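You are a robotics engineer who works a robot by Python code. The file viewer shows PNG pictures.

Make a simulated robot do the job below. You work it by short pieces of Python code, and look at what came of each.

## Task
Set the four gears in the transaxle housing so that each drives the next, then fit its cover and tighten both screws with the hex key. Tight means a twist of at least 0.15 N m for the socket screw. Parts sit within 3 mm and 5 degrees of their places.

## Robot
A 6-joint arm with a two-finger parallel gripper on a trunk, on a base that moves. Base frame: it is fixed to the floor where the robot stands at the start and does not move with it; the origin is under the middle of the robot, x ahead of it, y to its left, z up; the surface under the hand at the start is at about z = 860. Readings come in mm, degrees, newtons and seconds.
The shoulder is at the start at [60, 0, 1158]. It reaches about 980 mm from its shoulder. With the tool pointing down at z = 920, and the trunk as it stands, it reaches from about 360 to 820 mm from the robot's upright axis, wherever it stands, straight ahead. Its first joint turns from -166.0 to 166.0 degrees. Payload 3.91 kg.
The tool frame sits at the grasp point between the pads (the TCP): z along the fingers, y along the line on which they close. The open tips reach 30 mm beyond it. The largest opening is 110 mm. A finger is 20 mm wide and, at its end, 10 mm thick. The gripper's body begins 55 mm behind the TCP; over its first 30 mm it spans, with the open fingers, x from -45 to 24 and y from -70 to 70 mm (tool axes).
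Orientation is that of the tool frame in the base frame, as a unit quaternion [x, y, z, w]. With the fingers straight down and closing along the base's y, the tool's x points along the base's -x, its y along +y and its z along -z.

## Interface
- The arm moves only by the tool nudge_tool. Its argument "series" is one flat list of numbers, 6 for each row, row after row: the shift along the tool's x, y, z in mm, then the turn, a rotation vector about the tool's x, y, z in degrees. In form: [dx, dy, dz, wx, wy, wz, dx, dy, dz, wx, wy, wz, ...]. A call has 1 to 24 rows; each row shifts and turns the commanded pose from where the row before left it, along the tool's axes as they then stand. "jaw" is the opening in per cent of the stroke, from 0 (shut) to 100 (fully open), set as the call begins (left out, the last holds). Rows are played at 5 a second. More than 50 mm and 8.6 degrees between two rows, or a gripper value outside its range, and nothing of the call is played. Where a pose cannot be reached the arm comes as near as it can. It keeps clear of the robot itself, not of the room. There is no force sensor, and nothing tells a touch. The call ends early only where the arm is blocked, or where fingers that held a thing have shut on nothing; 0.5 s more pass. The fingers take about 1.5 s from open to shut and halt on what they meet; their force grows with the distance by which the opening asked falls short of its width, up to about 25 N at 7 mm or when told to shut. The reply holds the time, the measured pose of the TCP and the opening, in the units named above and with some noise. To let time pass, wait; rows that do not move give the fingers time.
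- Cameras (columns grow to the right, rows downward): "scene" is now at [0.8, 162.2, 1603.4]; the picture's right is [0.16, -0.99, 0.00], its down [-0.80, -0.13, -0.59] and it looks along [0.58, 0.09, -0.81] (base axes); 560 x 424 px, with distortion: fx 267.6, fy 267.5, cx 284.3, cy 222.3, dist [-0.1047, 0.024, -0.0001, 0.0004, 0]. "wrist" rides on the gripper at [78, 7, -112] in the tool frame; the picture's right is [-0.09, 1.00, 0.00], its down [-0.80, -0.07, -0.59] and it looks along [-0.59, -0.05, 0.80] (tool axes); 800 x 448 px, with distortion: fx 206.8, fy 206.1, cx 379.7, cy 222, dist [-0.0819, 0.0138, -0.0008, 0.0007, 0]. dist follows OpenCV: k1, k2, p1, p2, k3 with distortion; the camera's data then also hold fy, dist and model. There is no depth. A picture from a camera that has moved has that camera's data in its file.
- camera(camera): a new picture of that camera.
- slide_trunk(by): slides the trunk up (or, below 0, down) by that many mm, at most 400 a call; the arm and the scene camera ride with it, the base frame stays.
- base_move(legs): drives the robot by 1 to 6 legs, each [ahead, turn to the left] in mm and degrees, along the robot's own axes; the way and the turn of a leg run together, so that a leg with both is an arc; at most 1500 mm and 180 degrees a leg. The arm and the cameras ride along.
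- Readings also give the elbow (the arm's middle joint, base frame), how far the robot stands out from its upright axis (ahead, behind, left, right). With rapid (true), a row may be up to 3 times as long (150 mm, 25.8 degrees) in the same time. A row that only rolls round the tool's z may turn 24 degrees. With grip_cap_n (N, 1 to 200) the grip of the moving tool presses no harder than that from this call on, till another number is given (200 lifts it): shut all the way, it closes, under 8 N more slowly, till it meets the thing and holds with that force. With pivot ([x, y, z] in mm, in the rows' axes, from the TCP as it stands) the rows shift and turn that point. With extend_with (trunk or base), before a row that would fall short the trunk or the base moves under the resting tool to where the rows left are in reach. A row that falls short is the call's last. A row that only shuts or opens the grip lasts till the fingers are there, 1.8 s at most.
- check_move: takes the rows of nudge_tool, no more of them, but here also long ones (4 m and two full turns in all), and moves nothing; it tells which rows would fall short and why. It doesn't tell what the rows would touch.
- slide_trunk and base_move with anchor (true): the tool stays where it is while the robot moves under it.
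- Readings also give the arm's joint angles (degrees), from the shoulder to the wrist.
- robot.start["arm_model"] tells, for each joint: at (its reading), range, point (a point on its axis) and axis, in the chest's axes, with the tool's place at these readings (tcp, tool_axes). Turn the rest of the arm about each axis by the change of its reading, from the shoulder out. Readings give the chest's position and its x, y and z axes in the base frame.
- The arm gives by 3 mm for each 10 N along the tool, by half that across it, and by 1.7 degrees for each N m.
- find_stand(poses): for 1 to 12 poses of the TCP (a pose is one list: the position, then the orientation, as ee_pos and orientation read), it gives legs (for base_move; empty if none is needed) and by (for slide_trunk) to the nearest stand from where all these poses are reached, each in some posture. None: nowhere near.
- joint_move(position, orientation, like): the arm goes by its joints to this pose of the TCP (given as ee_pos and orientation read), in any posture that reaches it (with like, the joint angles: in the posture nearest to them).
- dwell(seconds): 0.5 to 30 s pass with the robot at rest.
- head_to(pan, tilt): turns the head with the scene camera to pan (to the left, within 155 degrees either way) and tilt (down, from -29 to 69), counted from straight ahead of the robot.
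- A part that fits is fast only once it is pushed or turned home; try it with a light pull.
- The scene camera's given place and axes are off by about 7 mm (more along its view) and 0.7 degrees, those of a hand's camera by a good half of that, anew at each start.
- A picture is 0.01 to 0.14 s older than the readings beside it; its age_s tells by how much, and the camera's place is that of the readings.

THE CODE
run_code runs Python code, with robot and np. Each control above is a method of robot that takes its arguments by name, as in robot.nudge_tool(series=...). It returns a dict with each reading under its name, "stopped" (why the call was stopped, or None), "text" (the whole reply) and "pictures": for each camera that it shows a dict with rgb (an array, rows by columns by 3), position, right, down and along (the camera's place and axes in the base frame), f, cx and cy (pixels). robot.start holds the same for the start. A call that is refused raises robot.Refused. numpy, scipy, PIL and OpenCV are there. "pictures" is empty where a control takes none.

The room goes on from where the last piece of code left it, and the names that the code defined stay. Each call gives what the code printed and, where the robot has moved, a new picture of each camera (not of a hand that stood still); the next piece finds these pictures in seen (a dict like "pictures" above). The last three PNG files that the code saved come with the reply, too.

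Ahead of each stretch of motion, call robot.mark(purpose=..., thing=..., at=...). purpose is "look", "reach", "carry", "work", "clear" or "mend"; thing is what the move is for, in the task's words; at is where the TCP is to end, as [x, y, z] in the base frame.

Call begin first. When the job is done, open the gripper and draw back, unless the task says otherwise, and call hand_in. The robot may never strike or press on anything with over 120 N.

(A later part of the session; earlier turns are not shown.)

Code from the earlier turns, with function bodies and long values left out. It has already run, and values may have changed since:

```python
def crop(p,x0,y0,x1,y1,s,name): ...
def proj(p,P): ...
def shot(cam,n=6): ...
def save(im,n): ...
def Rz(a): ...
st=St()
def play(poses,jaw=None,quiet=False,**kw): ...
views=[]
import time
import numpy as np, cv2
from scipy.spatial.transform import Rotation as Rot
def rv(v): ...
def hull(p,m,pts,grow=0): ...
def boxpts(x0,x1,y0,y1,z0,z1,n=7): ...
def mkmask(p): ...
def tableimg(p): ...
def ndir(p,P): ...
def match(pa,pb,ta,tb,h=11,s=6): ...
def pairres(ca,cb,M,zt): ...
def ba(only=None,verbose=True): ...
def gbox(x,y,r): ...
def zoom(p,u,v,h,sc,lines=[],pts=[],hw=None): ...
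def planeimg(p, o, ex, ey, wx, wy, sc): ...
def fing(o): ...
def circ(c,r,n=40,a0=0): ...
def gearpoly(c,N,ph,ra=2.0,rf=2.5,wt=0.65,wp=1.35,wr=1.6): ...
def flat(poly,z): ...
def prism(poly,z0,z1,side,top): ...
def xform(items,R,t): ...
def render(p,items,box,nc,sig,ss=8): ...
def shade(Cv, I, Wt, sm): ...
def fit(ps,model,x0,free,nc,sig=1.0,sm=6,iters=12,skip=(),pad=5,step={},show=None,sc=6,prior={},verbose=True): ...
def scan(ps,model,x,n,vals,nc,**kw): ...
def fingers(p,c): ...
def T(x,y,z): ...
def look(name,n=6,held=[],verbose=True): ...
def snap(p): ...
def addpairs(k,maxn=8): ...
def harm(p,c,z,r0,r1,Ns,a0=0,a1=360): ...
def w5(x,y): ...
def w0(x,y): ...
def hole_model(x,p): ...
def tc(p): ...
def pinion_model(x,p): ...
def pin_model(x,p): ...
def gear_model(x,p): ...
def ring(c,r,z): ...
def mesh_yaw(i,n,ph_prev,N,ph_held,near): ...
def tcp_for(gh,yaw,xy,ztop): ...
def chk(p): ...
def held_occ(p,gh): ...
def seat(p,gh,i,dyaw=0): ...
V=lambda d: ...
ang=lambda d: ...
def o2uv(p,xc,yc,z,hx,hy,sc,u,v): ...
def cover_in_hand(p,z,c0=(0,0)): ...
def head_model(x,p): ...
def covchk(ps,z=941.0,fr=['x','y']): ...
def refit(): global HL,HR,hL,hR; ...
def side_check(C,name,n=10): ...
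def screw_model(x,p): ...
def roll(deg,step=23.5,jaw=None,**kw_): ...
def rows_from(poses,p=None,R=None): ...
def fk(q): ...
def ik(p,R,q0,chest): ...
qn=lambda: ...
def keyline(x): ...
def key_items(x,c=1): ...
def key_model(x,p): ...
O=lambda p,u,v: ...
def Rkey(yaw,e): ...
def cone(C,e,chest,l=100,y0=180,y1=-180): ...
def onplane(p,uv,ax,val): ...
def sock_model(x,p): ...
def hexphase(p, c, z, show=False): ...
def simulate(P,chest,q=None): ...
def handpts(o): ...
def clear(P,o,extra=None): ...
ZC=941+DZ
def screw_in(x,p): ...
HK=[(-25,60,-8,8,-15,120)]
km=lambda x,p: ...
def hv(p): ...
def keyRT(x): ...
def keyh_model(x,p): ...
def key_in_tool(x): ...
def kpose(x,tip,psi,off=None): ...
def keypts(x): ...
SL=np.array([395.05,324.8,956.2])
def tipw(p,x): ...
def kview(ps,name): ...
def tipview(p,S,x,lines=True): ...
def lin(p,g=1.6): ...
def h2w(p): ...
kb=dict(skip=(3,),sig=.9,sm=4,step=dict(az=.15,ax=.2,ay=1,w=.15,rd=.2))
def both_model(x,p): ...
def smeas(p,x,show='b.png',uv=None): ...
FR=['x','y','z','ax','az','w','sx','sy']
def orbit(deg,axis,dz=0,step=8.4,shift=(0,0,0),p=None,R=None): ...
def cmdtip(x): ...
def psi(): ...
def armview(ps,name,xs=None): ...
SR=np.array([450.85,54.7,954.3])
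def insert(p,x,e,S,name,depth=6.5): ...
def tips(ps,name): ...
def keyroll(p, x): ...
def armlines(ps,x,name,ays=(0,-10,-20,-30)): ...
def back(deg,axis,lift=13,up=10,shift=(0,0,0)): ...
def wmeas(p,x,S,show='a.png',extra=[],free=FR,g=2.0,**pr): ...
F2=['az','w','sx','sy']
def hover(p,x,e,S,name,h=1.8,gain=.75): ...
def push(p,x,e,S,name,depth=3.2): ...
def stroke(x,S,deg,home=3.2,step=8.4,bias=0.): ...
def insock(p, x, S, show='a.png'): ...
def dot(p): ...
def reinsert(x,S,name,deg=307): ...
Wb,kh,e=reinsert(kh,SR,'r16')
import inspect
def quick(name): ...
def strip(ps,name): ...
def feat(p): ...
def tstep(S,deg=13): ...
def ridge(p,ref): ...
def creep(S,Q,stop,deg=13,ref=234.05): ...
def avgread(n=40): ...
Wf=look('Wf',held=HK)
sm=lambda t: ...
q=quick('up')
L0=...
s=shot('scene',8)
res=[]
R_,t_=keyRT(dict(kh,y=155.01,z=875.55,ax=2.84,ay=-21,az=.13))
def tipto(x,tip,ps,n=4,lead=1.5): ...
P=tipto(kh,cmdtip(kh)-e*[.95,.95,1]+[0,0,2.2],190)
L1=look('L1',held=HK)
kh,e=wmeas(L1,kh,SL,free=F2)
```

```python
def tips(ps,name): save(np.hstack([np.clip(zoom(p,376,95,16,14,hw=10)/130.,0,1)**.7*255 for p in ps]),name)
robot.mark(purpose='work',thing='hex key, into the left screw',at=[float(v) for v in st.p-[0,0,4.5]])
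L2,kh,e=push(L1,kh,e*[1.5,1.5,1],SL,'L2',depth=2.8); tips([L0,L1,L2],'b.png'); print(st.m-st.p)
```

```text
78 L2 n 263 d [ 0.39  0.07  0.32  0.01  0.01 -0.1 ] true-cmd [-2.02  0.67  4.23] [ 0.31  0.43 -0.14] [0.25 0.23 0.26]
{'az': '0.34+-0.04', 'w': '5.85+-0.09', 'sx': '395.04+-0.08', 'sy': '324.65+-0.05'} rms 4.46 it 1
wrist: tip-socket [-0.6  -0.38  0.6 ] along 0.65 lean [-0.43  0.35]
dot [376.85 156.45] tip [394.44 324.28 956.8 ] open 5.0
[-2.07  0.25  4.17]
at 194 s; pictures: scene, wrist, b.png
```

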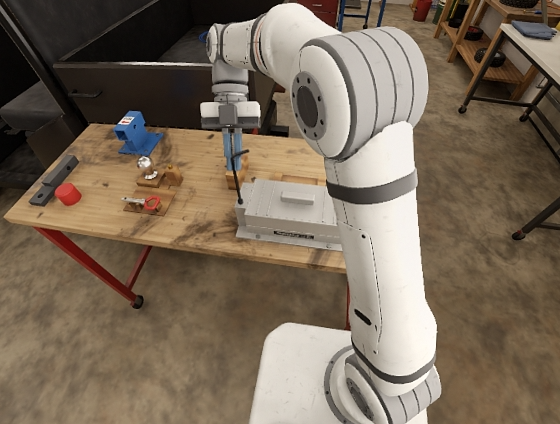

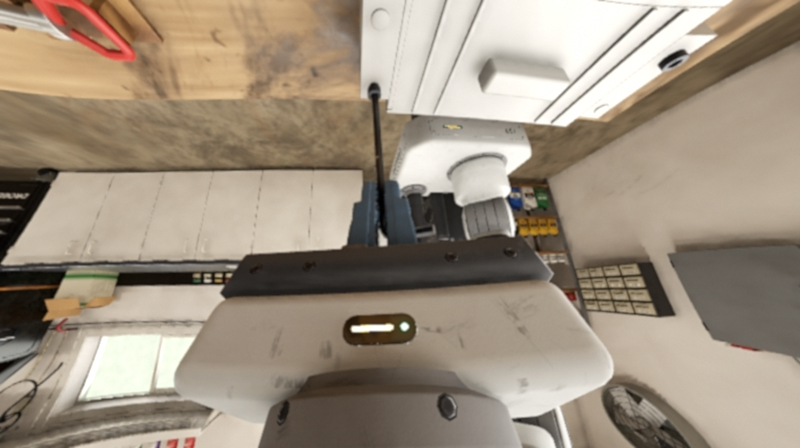

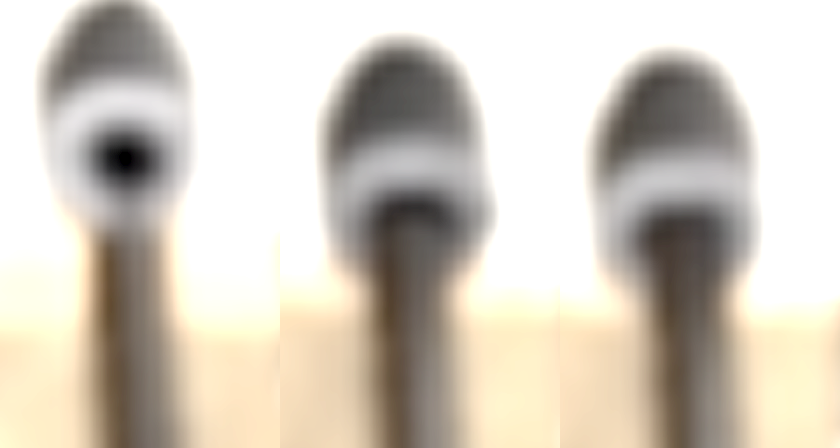

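```python
kh,e=wmeas(L0,dict(kh,y=155.02+2.7,ax=5.45),SL+[0,0,.2],ax=1.,y=.05,show=None); SL[2]+=.2
kh,e=wmeas(L2,kh,SL,free=F2,show=None)
robot.mark(purpose='mend',thing='hex key, into the left screw',at=[float(v) for v in st.p+[.6,.2,4.4]])
# friction held the tip back: the free aim is the hover error plus the shift that was asked
kx,e1=wmeas(L1,kh,SL,free=F2,show=None); ef=e1+(L2['cmd'][0]-L1['cmd'][0]); print('free aim',ef)
c=-.75*(e+ef)/2; c[2]=0; print(c)
play([(st.p+[0,0,2.5],st.R),(st.p+c+[0,0,4.6],st.R)])
L3=look('L3',held=HK); kh,e=wmeas(L3,kh,SL,free=F2,show=None); tips([L1,L2,L3],'b.png')
```

```text
{'x': '549.57+-0.10', 'y': '157.72+-0.05', 'z': '875.77+-0.36', 'ax': '5.48+-0.26', 'az': '0.31+-0.08', 'w': '5.83+-0.08', 'sx': '395.04+-0.07', 'sy': '324.48+-0.06'} rms 4.01 it 3
wrist: tip-socket [ 4.76  0.57 15.51] along -4.79 lean [2.25 0.14]
{'az': '0.35+-0.04', 'w': '5.86+-0.09', 'sx': '395.09+-0.08', 'sy': '324.67+-0.05'} rms 4.44 it 1
wrist: tip-socket [-1.12 -0.45  0.02] along 1.18 lean [-0.59  0.33]
{'az': '0.35+-0.04', 'w': '5.84+-0.09', 'sx': '395.10+-0.08', 'sy': '324.69+-0.06'} rms 4.34 it 2
wrist: tip-socket [-1.25  0.24  1.2 ] along 1.19 lean [-0.53  0.3 ]
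free aim [-0.7   0.01 -3.38]
[0.68 0.17 0.  ]
t 194.5 cmd [ 411.25  325.31 1079.13] err [-1.85  0.79  1.07] rot err [ 0.17  0.3  -0.16] open 5.0 j [-36.4, 27.3, 0.0, 79.8, 16.1, 105.2, -153.6] stopped None
79 L3 n 311 d [ 0.56  1.51  0.42  0.05  0.01 -0.09] true-cmd [-1.84  0.73  0.76] [ 0.26  0.3  -0.16] [0.23 0.21 0.23]
{'az': '0.34+-0.04', 'w': '5.85+-0.09', 'sx': '395.08+-0.08', 'sy': '324.68+-0.06'} rms 4.44 it 1
wrist: tip-socket [ 0.02 -0.37  1.11] along 0.05 lean [-0.46  0.27]
at 194 s; pictures: scene, wrist, b.png
```

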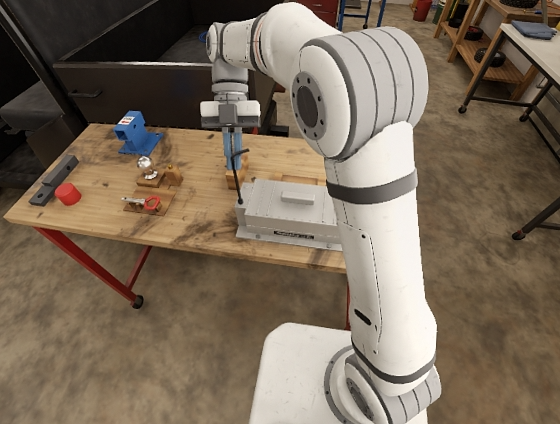

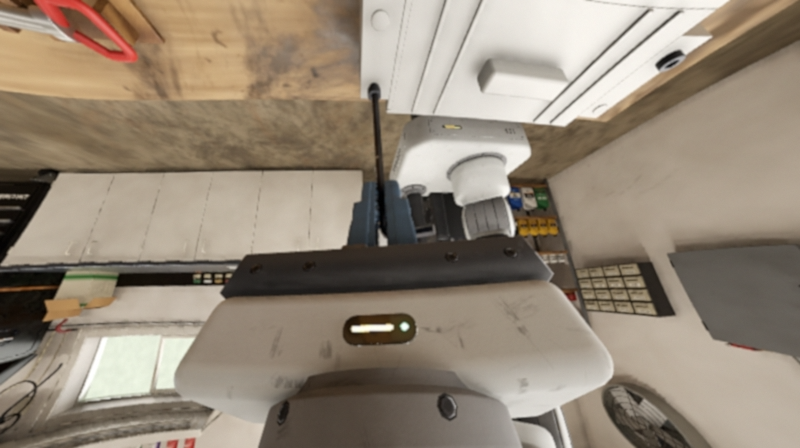

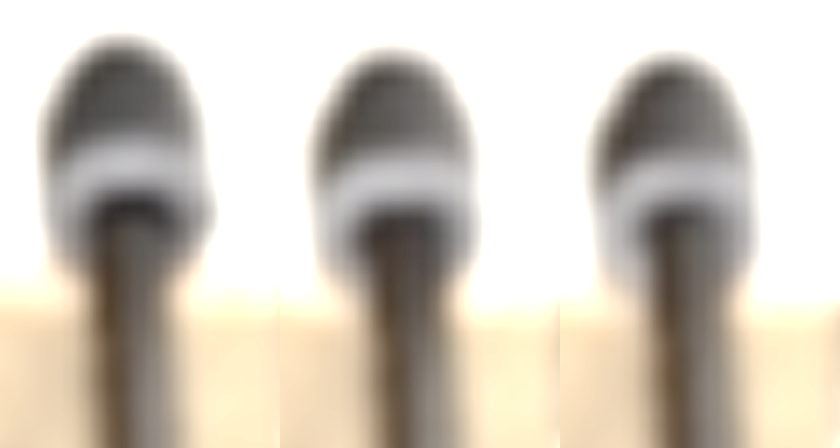

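```python
def seek(x,e,turn=64,more=22,d0=.6,d1=1.2,d2=3.):
    tt=key_in_tool(x)[1]; t0=cmdtip(x)-e*[.7,.7,1]; P=[]; n=int(np.ceil(turn/7.2)); m=int(np.ceil(more/7.5))
    for a,d in [(0,-e[2]/2+d0/2),(0,d0)]+[(turn*f,d0+(d1-d0)*f) for f in np.arange(1,n+1)/n]+[(turn+more*f,d1+(d2-d1)*f) for f in np.arange(1,m+1)/m]:
        R=Rz(-a)@st.R; P.append((t0-[0,0,d]-R@tt,R))
    return P
P=seek(kh,e)
robot.mark(purpose='work',thing='left screw, with the hex key',at=[float(v) for v in P[-1][0]])
play(P)
L4=look('L4',held=HK); kx,e=wmeas(L4,kh,SL,free=F2,show=None); print(dot(L4)); tips([L2,L3,L4],'b.png')
```

```text
t 197.6 cmd [ 400.84  309.79 1075.02] err [-2.54  0.91  3.78] rot err [0.35 0.27 0.13] open 5.0 j [-27.8, 4.4, 0.0, 112.4, 41.0, 60.9, -96.1] stopped None
80 L4 n 151 d [-1.35 -1.4   0.71 -0.02  0.11 -0.  ] true-cmd [-2.62  0.8   3.78] [0.44 0.33 0.26] [0.16 0.25 0.23]
{'az': '0.20+-0.03', 'w': '5.85+-0.05', 'sx': '394.20+-0.06', 'sy': '324.28+-0.09'} rms 4.57 it 2
wrist: tip-socket [-0.25  0.64  0.09] along 0.68 lean [-0.47  0.57]
[376.75 156.35]
at 198 s; pictures: scene, wrist, b.png
```

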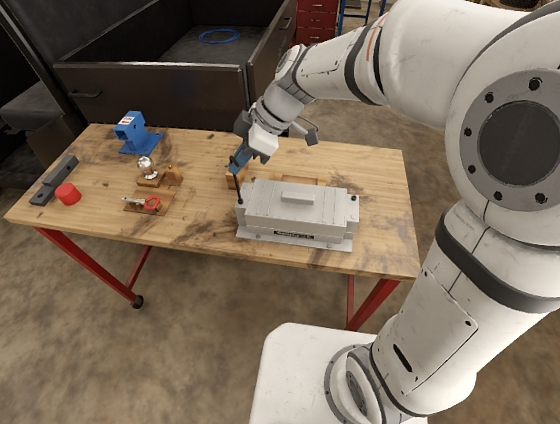

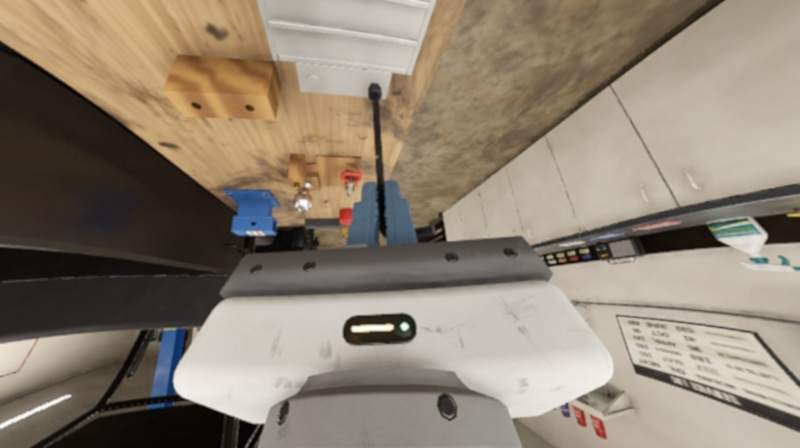

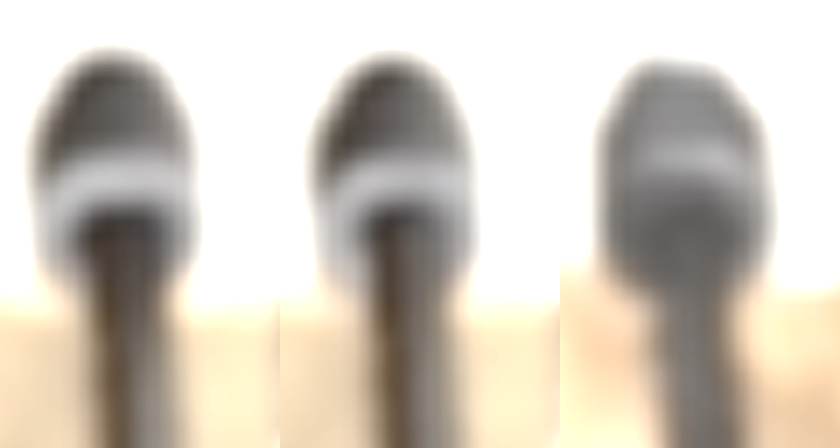

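```python
for i in range(3): smeas(L4,kx)
S4=shot('scene',12); crop(S4,228,170,252,210,24,'s.png')
kx,e=wmeas(L4,kh,SL,free=F2)
```

```text
{'sx': '396.05+-0.56', 'sy': '325.11+-0.33', 'kx': '-0.85+-2.06', 'ky': '0.18+-0.88'} rms 6.52 it 16
scene: tip-socket [-2.95 -0.02  0.09] lateral 1.15 vs wrist 0.68
{'sx': '396.07+-0.54', 'sy': '325.09+-0.33', 'kx': '-0.75+-2.42', 'ky': '0.19+-1.01'} rms 6.55 it 11
scene: tip-socket [-2.87  0.02  0.09] lateral 1.15 vs wrist 0.68
{'sx': '396.04+-0.56', 'sy': '325.10+-0.33', 'kx': '-0.84+-2.01', 'ky': '0.17+-0.86'} rms 6.52 it 7
scene: tip-socket [-2.93 -0.01  0.09] lateral 1.15 vs wrist 0.68
{'az': '0.20+-0.03', 'w': '5.85+-0.05', 'sx': '394.20+-0.06', 'sy': '324.28+-0.09'} rms 4.57 it 2
wrist: tip-socket [-0.25  0.64  0.09] along 0.68 lean [-0.47  0.57]
at 198 s; pictures: b.png, s.png, a.png
```

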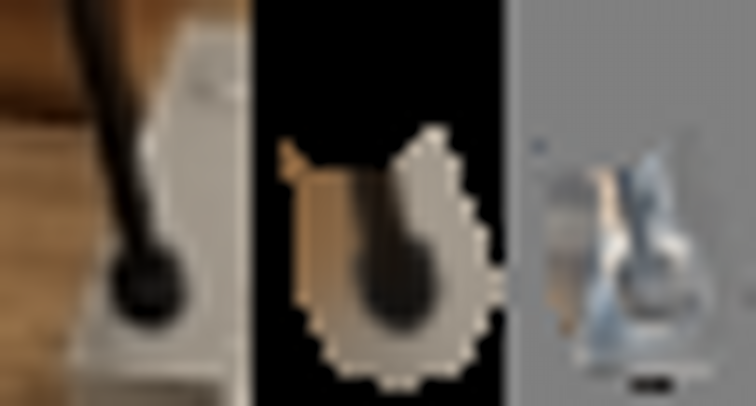

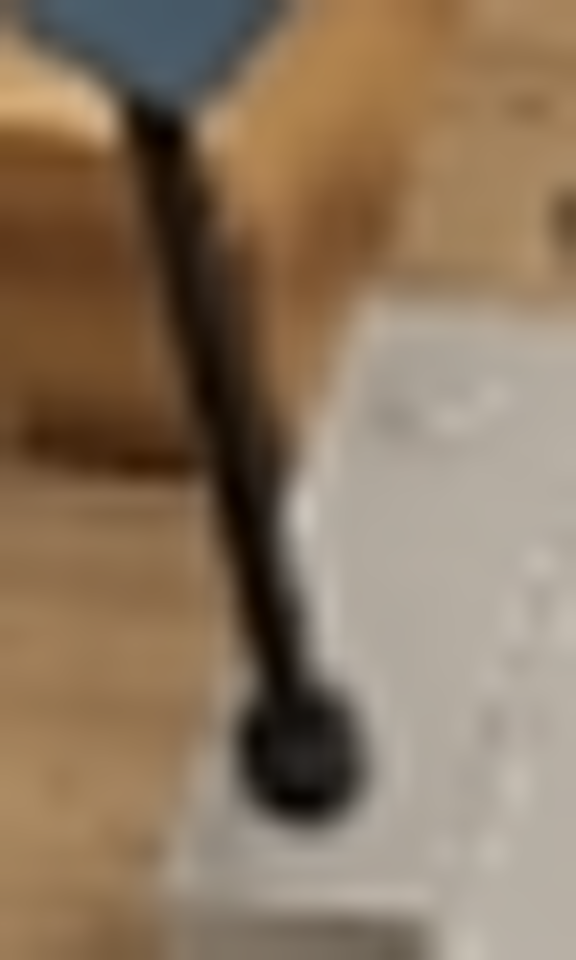

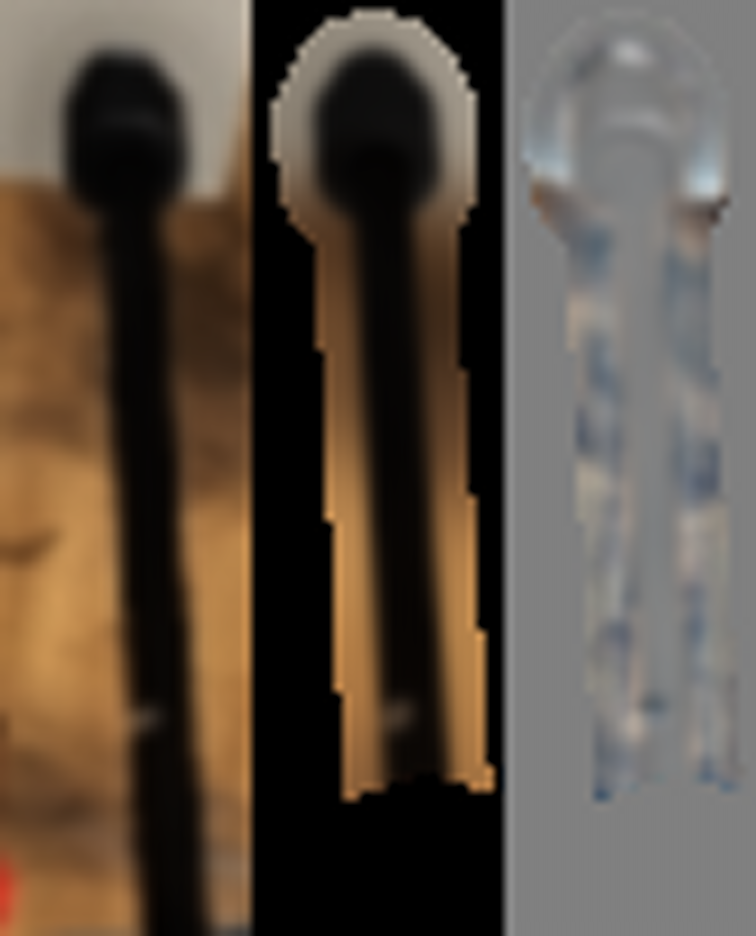

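```python
tt=key_in_tool(kh)[1]; tL3=L3['cmd'][0]+L3['cmd'][1]@tt; print(tL3, cmdtip(kh))
SL[2]=956.2
goal=tL3+[0,.3,1.]; t0=cmdtip(kh); P=[(st.p+[0,0,3],st.R),(st.p+[0,0,6],st.R)]
n=7; w_=np.ones(n); w_[0]=w_[-1]=.5
for f in np.cumsum(w_)/w_.sum():
    R=Rz(88*f)@st.R; t=t0+(goal-t0)*f; t[2]=t0[2]+6+(goal[2]-t0[2]-6)*f+1.5*np.sin(np.pi*f); P.append((t-R@tt,R))
robot.mark(purpose='mend',thing='hex key, into the left screw',at=[float(v) for v in P[-1][0]-[0,0,4]])
play(P,rapid=True)
L5=look('L5',held=HK); kh,e=wmeas(L5,kh,SL,free=F2,show=None); ps=[L5]; p=L5
if np.hypot(e[0],e[1])>=.5: p,kh,e=hover(p,kh,e,SL,'L5b',h=1.2,gain=.65); ps.append(p)
if np.hypot(e[0],e[1])<.6: p,kh,e=push(p,kh,e,SL,'L5c',depth=2.2); ps.append(p)
tips(ps,'b.png')
```

```text
[397.59 322.99 956.69] [397.58 323.26 952.58]
t 199.8 cmd [ 411.16  326.09 1080.13] err [-2.46  1.81  1.87] rot err [-0.04  0.25  0.21] open 5.0 j [-37.1, 27.6, 0.0, 79.0, 15.1, 106.1, -155.0] stopped None
81 L5 n 343 d [ 0.84  1.12  0.14  0.05 -0.09 -0.  ] true-cmd [-2.69  2.32  1.5 ] [0.08 0.19 0.17] [0.23 0.21 0.23]
{'az': '0.41+-0.03', 'w': '5.83+-0.09', 'sx': '395.12+-0.08', 'sy': '324.80+-0.05'} rms 4.20 it 2
wrist: tip-socket [-0.63  1.06  3.03] along 0.4 lean [-0.36  0.15]
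{'az': '0.38+-0.03', 'w': '5.85+-0.08', 'sx': '395.05+-0.07', 'sy': '324.83+-0.06'} rms 4.36 it 2
wrist: tip-socket [-0.14 -0.67  1.14] along 0.28 lean [-0.35  0.07]
at 201 s; pictures: scene, wrist, b.png
```

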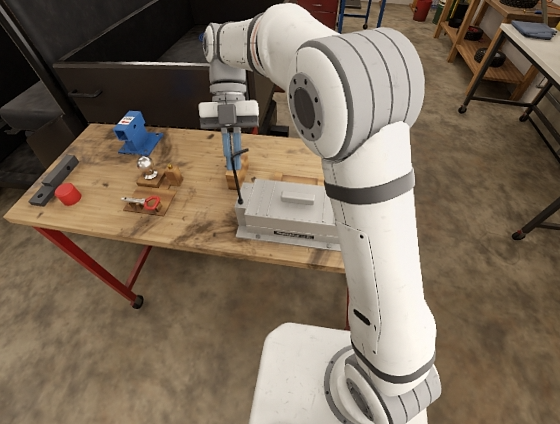

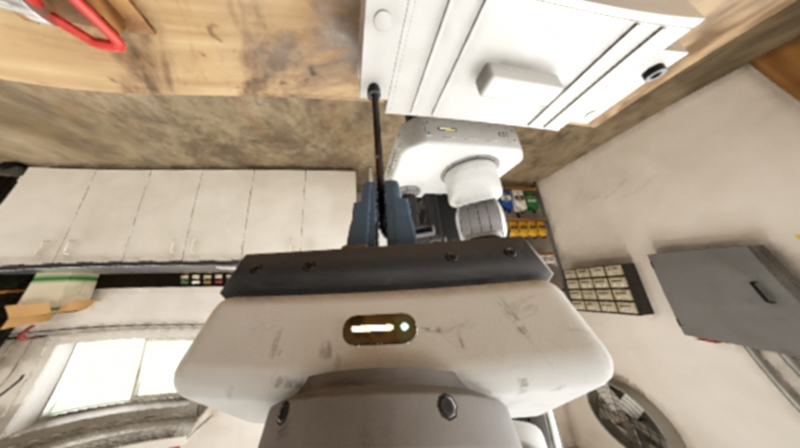

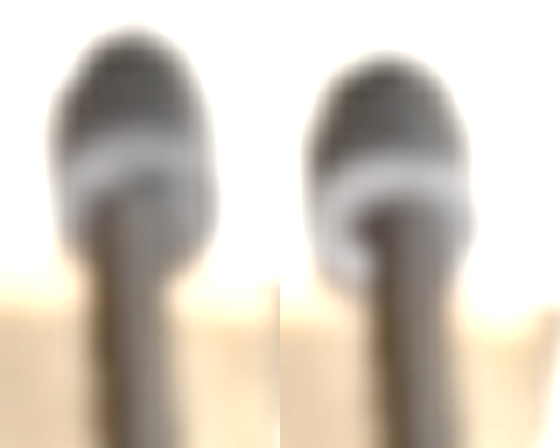

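```python
def corr(e,S):
    a=np.array([S[0],S[1],0.]); a/=np.linalg.norm(a); t=np.array([-a[1],a[0],0]); return -(.9*(e@a)*a+.5*(e@t)*t)
def push(p,x,e,S,name,depth=3.2):
    c=corr(e,S); D=e[2]+depth; d1=max(0,e[2]-.7); n=int(np.ceil((D-d1)/1.5))
    play([(st.p+c-[0,0,d1+(D-d1)*i/n],st.R) for i in range(n+1)],quiet=True)
    p=look(name,held=HK); x,e=wmeas(p,x,S,free=F2,show=None); print('dot',dot(p),'tip',tipw(p,x)[0],'open',p['open']); return p,x,e
robot.mark(purpose='work',thing='hex key, into the left screw',at=[float(v) for v in st.p-[0,0,3.5]])
p,kh,e=push(p,kh,e,SL,'L5c',depth=2.2); ps.append(p); tips(ps,'b.png')
```

```text
83 L5c n 428 d [-0.61  0.06  0.18 -0.03  0.06 -0.03] true-cmd [-1.82  1.34  3.85] [ 0.    0.32 -0.01] [0.18 0.17 0.18]
{'az': '0.40+-0.04', 'w': '5.85+-0.09', 'sx': '395.10+-0.08', 'sy': '324.80+-0.05'} rms 4.28 it 3
wrist: tip-socket [ 0.63 -0.28  0.26] along -0.56 lean [-0.49  0.06]
dot [376.65 156.15] tip [395.72 324.52 956.46] open 5.0
at 201 s; pictures: scene, wrist, b.png
```

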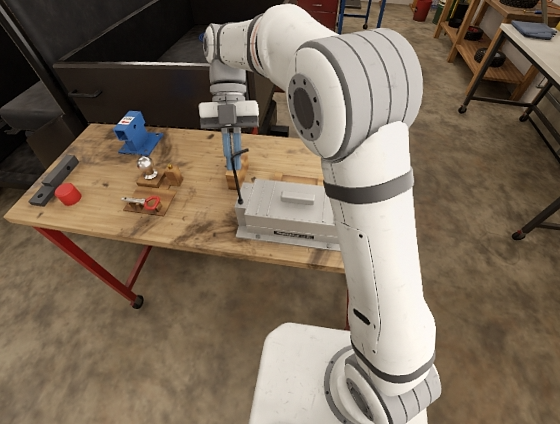

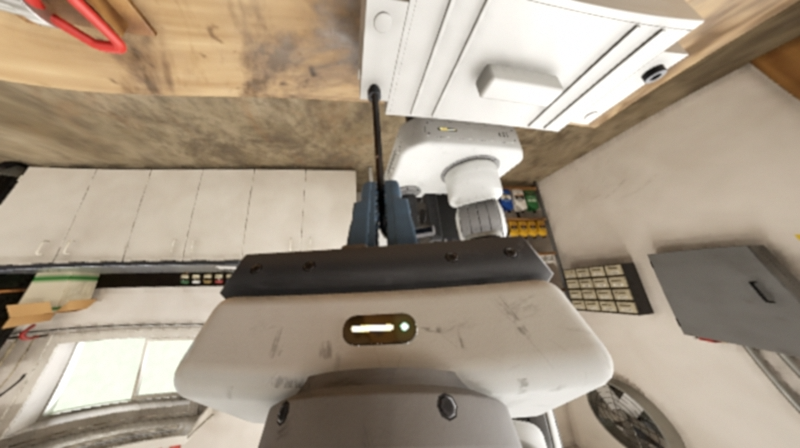

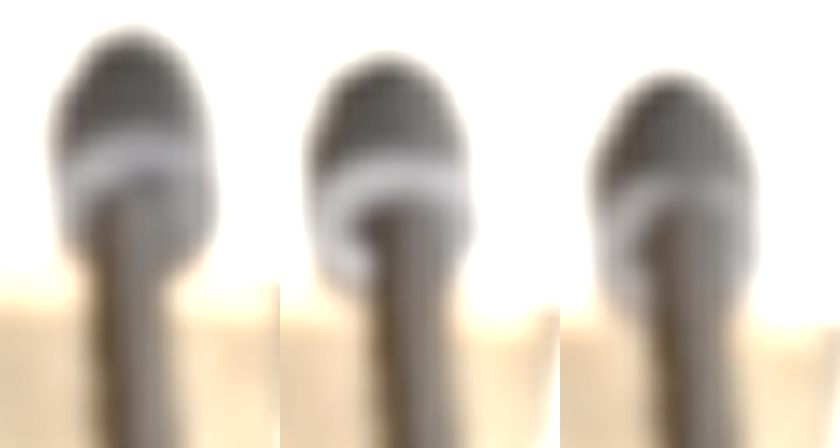

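```python
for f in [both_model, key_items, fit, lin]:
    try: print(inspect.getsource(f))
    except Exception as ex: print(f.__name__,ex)
for v in views[76:]:
    print(v['name'],dot(v),[(float(a),b) for a,b in feat(v)[0] if 229<a<234]); wmeas(v,kh,SL,free=F2+['ax'],ax=1.,show=None)
tips([views[i] for i in (76,77,78,79,81,82,83)],'b.png')
def tips2(ps,name): save(np.hstack([np.clip(zoom(p,377,108,16,14,hw=10)/130.,0,1)**.7*255 for p in ps]),name)
tips2([v for v in views if v['name'] in ('r6a','r6b','r13','r14','r16a','r16b','r16d')],'a.png')
```

```text
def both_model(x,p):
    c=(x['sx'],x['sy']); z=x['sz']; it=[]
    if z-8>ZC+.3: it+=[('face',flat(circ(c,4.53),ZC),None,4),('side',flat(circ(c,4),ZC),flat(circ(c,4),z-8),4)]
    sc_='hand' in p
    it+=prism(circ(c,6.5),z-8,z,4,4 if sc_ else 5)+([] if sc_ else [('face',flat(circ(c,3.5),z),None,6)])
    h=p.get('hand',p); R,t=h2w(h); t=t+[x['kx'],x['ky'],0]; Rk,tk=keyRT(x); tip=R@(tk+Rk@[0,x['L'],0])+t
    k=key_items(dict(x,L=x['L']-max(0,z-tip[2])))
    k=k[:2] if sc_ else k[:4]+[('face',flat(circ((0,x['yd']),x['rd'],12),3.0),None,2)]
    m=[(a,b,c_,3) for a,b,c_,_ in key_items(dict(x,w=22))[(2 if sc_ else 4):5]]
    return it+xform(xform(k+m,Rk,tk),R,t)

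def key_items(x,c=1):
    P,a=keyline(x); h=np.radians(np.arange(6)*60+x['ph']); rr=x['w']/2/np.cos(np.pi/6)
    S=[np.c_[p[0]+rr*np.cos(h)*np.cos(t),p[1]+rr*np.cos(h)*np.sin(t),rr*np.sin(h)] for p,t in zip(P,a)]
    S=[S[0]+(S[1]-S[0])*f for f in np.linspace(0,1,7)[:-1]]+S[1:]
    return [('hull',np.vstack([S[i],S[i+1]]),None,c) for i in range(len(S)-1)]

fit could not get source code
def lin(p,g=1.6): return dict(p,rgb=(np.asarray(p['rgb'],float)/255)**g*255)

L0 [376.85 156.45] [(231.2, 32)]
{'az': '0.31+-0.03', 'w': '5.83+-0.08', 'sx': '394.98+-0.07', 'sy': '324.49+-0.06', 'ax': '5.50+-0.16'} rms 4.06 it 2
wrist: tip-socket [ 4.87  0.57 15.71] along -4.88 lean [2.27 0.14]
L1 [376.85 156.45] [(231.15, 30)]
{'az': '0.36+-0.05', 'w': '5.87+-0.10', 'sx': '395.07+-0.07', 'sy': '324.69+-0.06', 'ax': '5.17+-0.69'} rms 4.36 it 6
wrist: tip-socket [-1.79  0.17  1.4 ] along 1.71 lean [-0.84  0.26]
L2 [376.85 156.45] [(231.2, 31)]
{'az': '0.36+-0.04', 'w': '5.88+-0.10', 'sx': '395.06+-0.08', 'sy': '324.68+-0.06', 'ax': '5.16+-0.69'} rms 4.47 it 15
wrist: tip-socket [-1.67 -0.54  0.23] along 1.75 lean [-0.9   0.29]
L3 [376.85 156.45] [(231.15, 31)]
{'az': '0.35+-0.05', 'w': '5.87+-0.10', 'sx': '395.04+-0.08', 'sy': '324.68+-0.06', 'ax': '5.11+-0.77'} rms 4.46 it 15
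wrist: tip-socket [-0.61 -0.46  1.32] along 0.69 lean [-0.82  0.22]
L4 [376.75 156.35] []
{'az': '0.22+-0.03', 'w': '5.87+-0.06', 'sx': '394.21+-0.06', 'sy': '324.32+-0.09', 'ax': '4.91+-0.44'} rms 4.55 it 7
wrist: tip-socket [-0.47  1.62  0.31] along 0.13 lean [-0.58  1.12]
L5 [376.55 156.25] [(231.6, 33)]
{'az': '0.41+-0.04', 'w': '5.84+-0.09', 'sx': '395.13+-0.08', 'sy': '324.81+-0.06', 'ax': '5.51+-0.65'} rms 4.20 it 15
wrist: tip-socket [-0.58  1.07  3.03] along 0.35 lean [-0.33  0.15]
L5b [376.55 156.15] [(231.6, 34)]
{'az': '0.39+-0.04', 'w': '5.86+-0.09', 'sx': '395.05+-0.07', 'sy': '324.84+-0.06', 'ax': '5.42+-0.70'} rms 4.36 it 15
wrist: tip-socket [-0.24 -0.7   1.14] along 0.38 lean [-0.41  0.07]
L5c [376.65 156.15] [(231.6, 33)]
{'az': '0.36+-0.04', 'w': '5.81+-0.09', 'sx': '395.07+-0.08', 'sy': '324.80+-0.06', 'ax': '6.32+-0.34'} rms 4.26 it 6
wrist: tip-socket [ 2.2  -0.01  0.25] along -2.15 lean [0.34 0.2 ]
at 201 s; pictures: b.png, a.png
```

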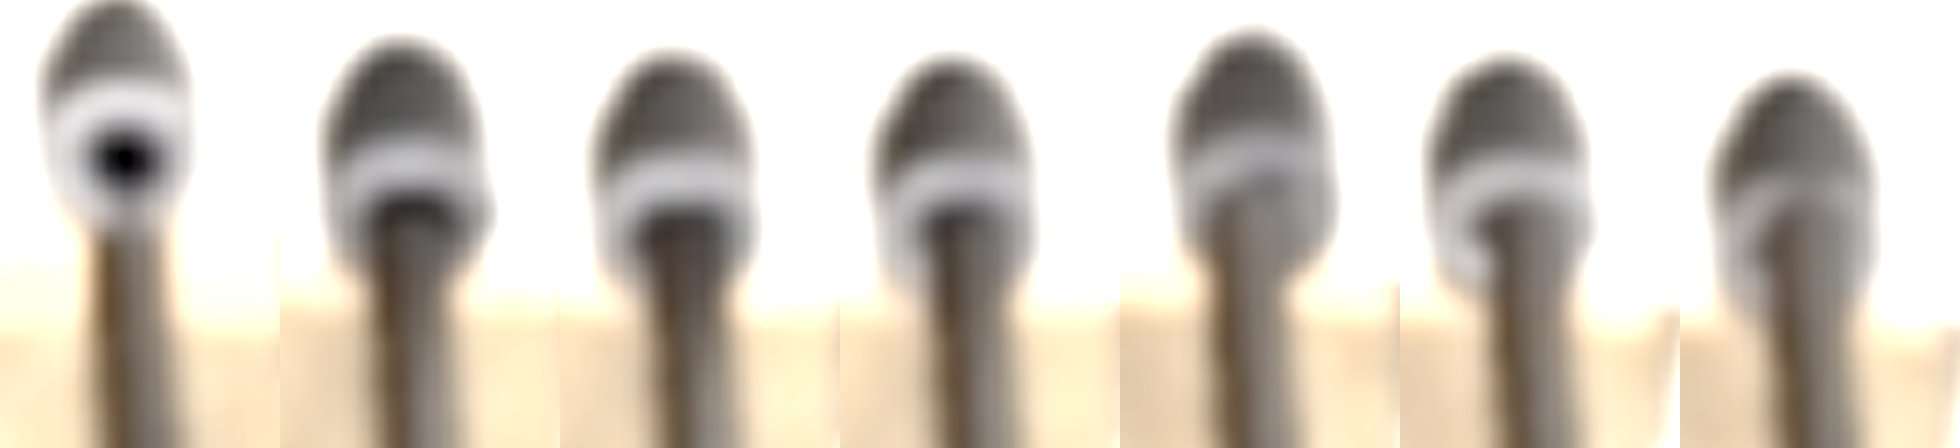

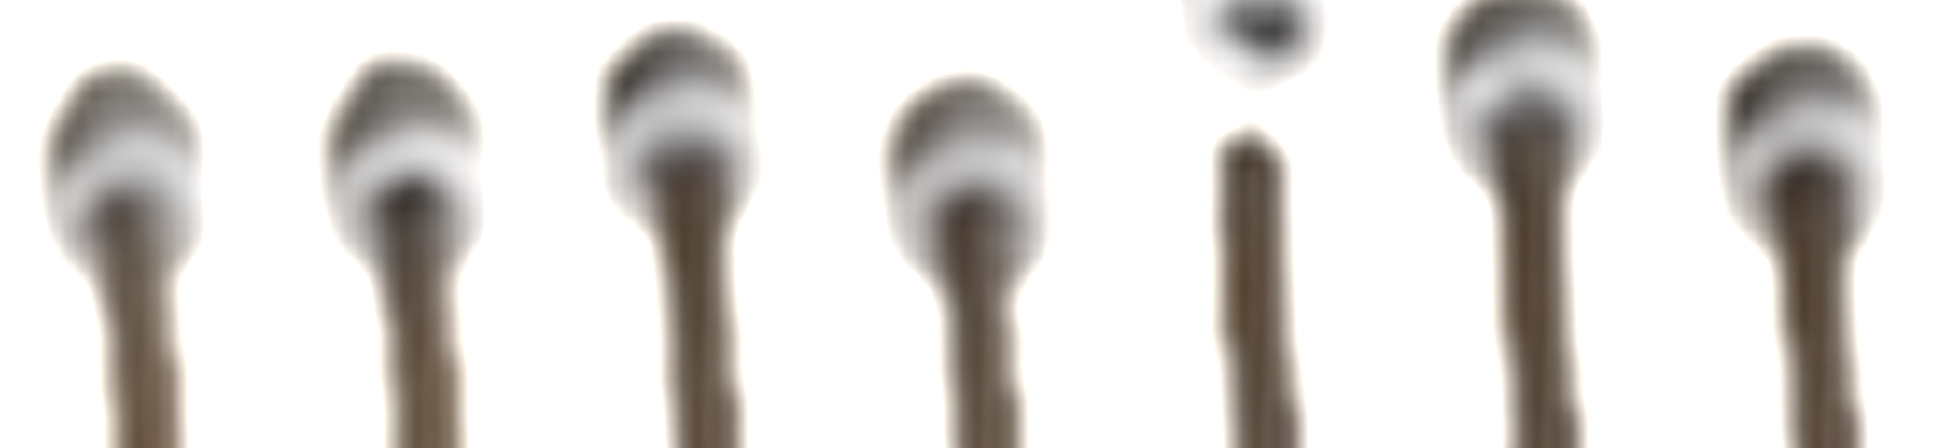

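```python
from scipy.optimize import least_squares
from scipy.spatial import ConvexHull
def rays_(p,u0,v0,w,h,ss=4):
    U,Vv=np.meshgrid(u0-.5+(np.arange(w*ss)+.5)/ss,v0-.5+(np.arange(h*ss)+.5)/ss); return U,Vv
def poly_cov(q,U,Vv,ss=4):
    q=q[ConvexHull(q).vertices]; d=np.full(U.shape,-1e9)
    for a,b in zip(q,np.roll(q,-1,0)):
        n=np.array([b[1]-a[1],a[0]-b[0]]); n/=np.linalg.norm(n)+1e-12; d=np.maximum(d,(U-a[0])*n[0]+(Vv-a[1])*n[1])
    return np.clip(.5-d*ss,0,1)
def layers(p,x,S,rs,U,Vv,rt=6.5,ph=None):
    c=(S[0],S[1]); z=S[2]; L=np.zeros((7,)+U.shape); L[0]=1
    def put(P,k):
        a=poly_cov(proj(p,P),U,Vv); L[:]*=1-a; L[k]+=a
    put(np.vstack([flat(circ(c,4.53),ZC),flat(circ(c,4),z-8)]),1)
    put(np.vstack([flat(circ(c,6.5),z-8),flat(circ(c,6.5),z)]),1); put(flat(circ(c,rt),z),2)
    if ph is None: put(flat(circ(c,rs),z),3)
    else: a=np.radians(ph+60*np.arange(6)); put(np.c_[c[0]+1.1*rs*np.cos(a),c[1]+1.1*rs*np.sin(a),np.full(6,z)],3)
    Rk,tt=key_in_tool(x); R=p['R']@Rk; t=p['t']+p['R']@tt; h=np.radians(np.arange(7)*60); rr=x['w']/2/np.cos(np.pi/6)
    C=np.c_[rr*np.cos(h),np.full(7,-max(0,z-t[2])),rr*np.sin(h)]@R.T+t; vis=[]
    for i in range(6):
        n=R@[np.cos(h[i]+np.pi/6),0,np.sin(h[i]+np.pi/6)]
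        if n@(p['position']-C[i])>0: vis.append((n@p['right'],i))
    for s_,i in vis: put(np.vstack([C[i:i+2],C[i:i+2]-40*R[:,1]]),4 if s_<-.45 else 5 if s_<.55 else 6)
    return L
def tipfit(groups,x,S,g=1.8,show='a.png',rs0=3.3):
    ps=[p for G in groups for p in G]; gi=[i for i,G in enumerate(groups) for p in G]; D=[]
    for p in ps:
        u,v=np.round(proj(p,np.array([S]))[0]).astype(int); u0,v0,w,h=u-12,v-15,25,30; U,Vv=rays_(p,u0,v0,w,h)
        I=((np.asarray(p['rgb'],float)/255)**g).mean(2)[v0:v0+h,u0:u0+w]
        B=cv2.resize(layers(p,x,S,3.3,U,Vv)[0],(w,h),interpolation=cv2.INTER_AREA); m=cv2.GaussianBlur(B,(0,0),1.)
        W=(m<.6)/(0.02+m*.9)*.02; W[-4:]=0; D.append((U,Vv,I,W,w,h))
    ng=len(groups)
    def res(a,out=False):
        A=[];b=[];ims=[]
        for k,(p,(U,Vv,I,W,w,h)) in enumerate(zip(ps,D)):
            o=a[5+2*ng+3*k:8+2*ng+3*k]; xx=dict(x,ax=a[5+2*gi[k]],az=a[6+2*gi[k]],w=a[4])
            L=layers(p,xx,S+[o[0],o[1],0],a[0],U,Vv,a[3]); F=[]
            for l in L:
                l=cv2.resize(cv2.GaussianBlur(l,(41,41),a[1]*4),(w,h),interpolation=cv2.INTER_AREA); F.append((l+a[2]*(l-cv2.GaussianBlur(l,(0,0),1.5)))*(1+o[2]))
            yy=np.linspace(-1,1,h)[:,None]; F=np.array(F+[F[0]*yy]); ims.append(F); A.append((F*W).reshape(8,-1).T); b.append((I*W).ravel())
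        A=np.vstack(A); b=np.concatenate(b); c=np.linalg.lstsq(A,b,rcond=None)[0]
        if out: return c,[np.tensordot(c,F,1) for F in ims]
        return np.r_[(A@c-b)/.008,(a[5:5+2*ng:2]-x['ax'])/2,(a[4]-5.8)/.2,a[7+2*ng::3]/.2]
    a0=np.r_[rs0,.9,.1,6.3,5.8,[x['ax'],x['az']]*ng,np.zeros(3*len(ps))]
    def jac(a):
        return np.array([(res(a+d)-res(a-d))/.06 for d in .03*np.eye(len(a))]).T
    r=least_squares(res,a0,jac,max_nfev=8); a=r.x; sd=np.sqrt(np.diag(np.linalg.inv(r.jac.T@r.jac))); c,M=res(a,True)
    print('rs,sig,sharp,rt,w',a[:5],'ax/az',a[5:5+2*ng],'+-',sd[5:5+2*ng],'cost',r.cost,'col',c); E=[]
    for k,p in enumerate(ps):
        xx=dict(x,ax=a[5+2*gi[k]],az=a[6+2*gi[k]]); o=a[5+2*ng+3*k:8+2*ng+3*k]; e=tipw(p,xx)[0]-S-[o[0],o[1],0]; u=Rz(ang(p['R'][:,2]))@[1,0,0]; print(p['name'],o,'e',e,'along',round(e@u,2)); E.append(e)
    if show: save(cv2.resize(np.clip(np.clip(np.vstack([np.hstack([d[2] for d in D]),np.hstack(M)]),0,1)**(1/g)*2,0,1)**.7*255,None,fx=9,fy=9,interpolation=cv2.INTER_CUBIC).clip(0,255),show)
    return xx,e
t_=time.time(); kx,ex=tipfit([[L1,L2,L3],[views[81],views[82],views[83]]],kh,SL+[.1,.2,.2]); print(time.time()-t_)
```

```text
rs,sig,sharp,rt,w [ 3.73  0.96 -0.05  6.57  6.54] ax/az [4.03 0.31 6.35 0.38] +- [0.12 0.04 0.04 0.02] cost 1203.7603295630834 col [ 0.5   0.02  0.16 -0.    0.01  0.05  0.   -0.03]
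L1 [-0.29 -0.17 -0.09] e [-3.49 -0.16  1.25] along 3.47
L2 [-0.27 -0.21  0.05] e [-3.39 -0.85  0.08] along 3.48
L3 [-0.12 -0.33  0.  ] e [-2.42 -0.62  1.17] along 2.49
L5 [-0.42  0.25 -0.15] e [1.52 1.15 2.83] along -1.72
L5b [-0.12 -0.4   0.11] e [1.63 0.13 0.94] along -1.62
L5c [-0.23  0.05  0.04] e [2.56 0.03 0.06] along -2.51
15.425459623336792
at 201 s; pictures: a.png
```

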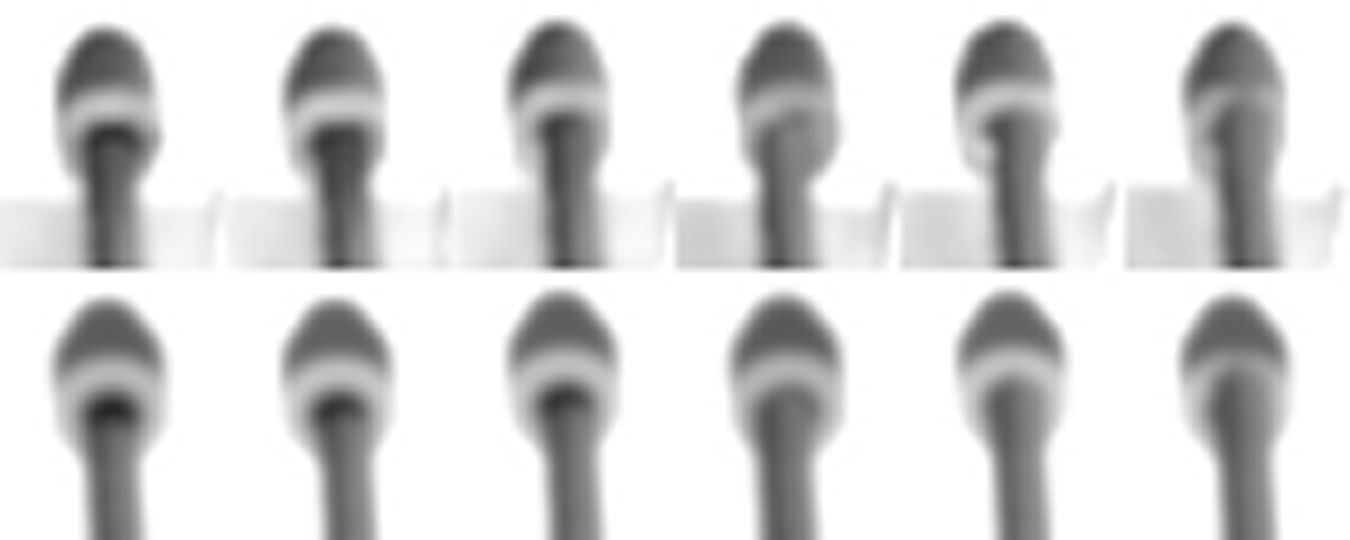

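```python
kh=dict(kh,ax=6.25)
P=tipto(kh,cmdtip(kh)+[-1.9,0.1,25.],psi(),n=4,lead=1.); P=[(st.p+[0,0,3],st.R)]+P
robot.mark(purpose='mend',thing='hex key, over the left screw',at=[float(v) for v in P[-1][0]])
play(P)
L6=look('L6',n=16,held=HK); kh,e=wmeas(L6,kh,SL+[0,0,.2],ax=1.); print(dot(L6),feat(L6)); smeas(L6,kh)
save(np.hstack([np.clip(zoom(p,*proj(p,np.array([S]))[0],10,20)/150.,0,1)**.7*255 for p,S in [(L0,SL),(L6,SL)]+[(v,SR+[0,0,d]) for v in views for nm,d in (('r12',2.1),('r16a',1)) if v['name']==nm]]),'s.png')
```

```text
t 202.6 cmd [ 411.17  326.39 1099.82] err [-3.67  0.01  1.28] rot err [0.15 0.02 0.04] open 5.0 j [-37.0, 27.2, 0.0, 76.8, 15.5, 108.9, -154.1] stopped None
84 L6 n 399 d [ 0.56 -0.87  0.44  0.06 -0.03 -0.02] true-cmd [-3.11  1.31  0.17] [0.17 0.02 0.17] [0.26 0.23 0.25]
{'x': '549.55+-0.12', 'y': '157.70+-0.15', 'z': '875.67+-0.37', 'ax': '6.99+-0.25', 'az': '0.32+-0.10', 'w': '5.80+-0.09', 'sx': '395.04+-0.07', 'sy': '324.77+-0.05'} rms 4.41 it 4
wrist: tip-socket [ 0.81  0.57 21.33] along -0.91 lean [0.71 0.25]
[376.55 156.25] [[(np.float64(227.25), -11), (np.float64(231.6), 33), (np.float64(237.0), -14), (np.float64(242.0), -10)]]
{'sx': '394.89+-0.64', 'sy': '324.77+-0.35', 'kx': '-0.78+-0.67', 'ky': '-0.29+-0.44'} rms 7.60 it 3
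scene: tip-socket [ 0.19  0.29 21.33] lateral 0.19 vs wrist 0.21
at 203 s; pictures: scene, wrist, a.png, b.png, s.png
```

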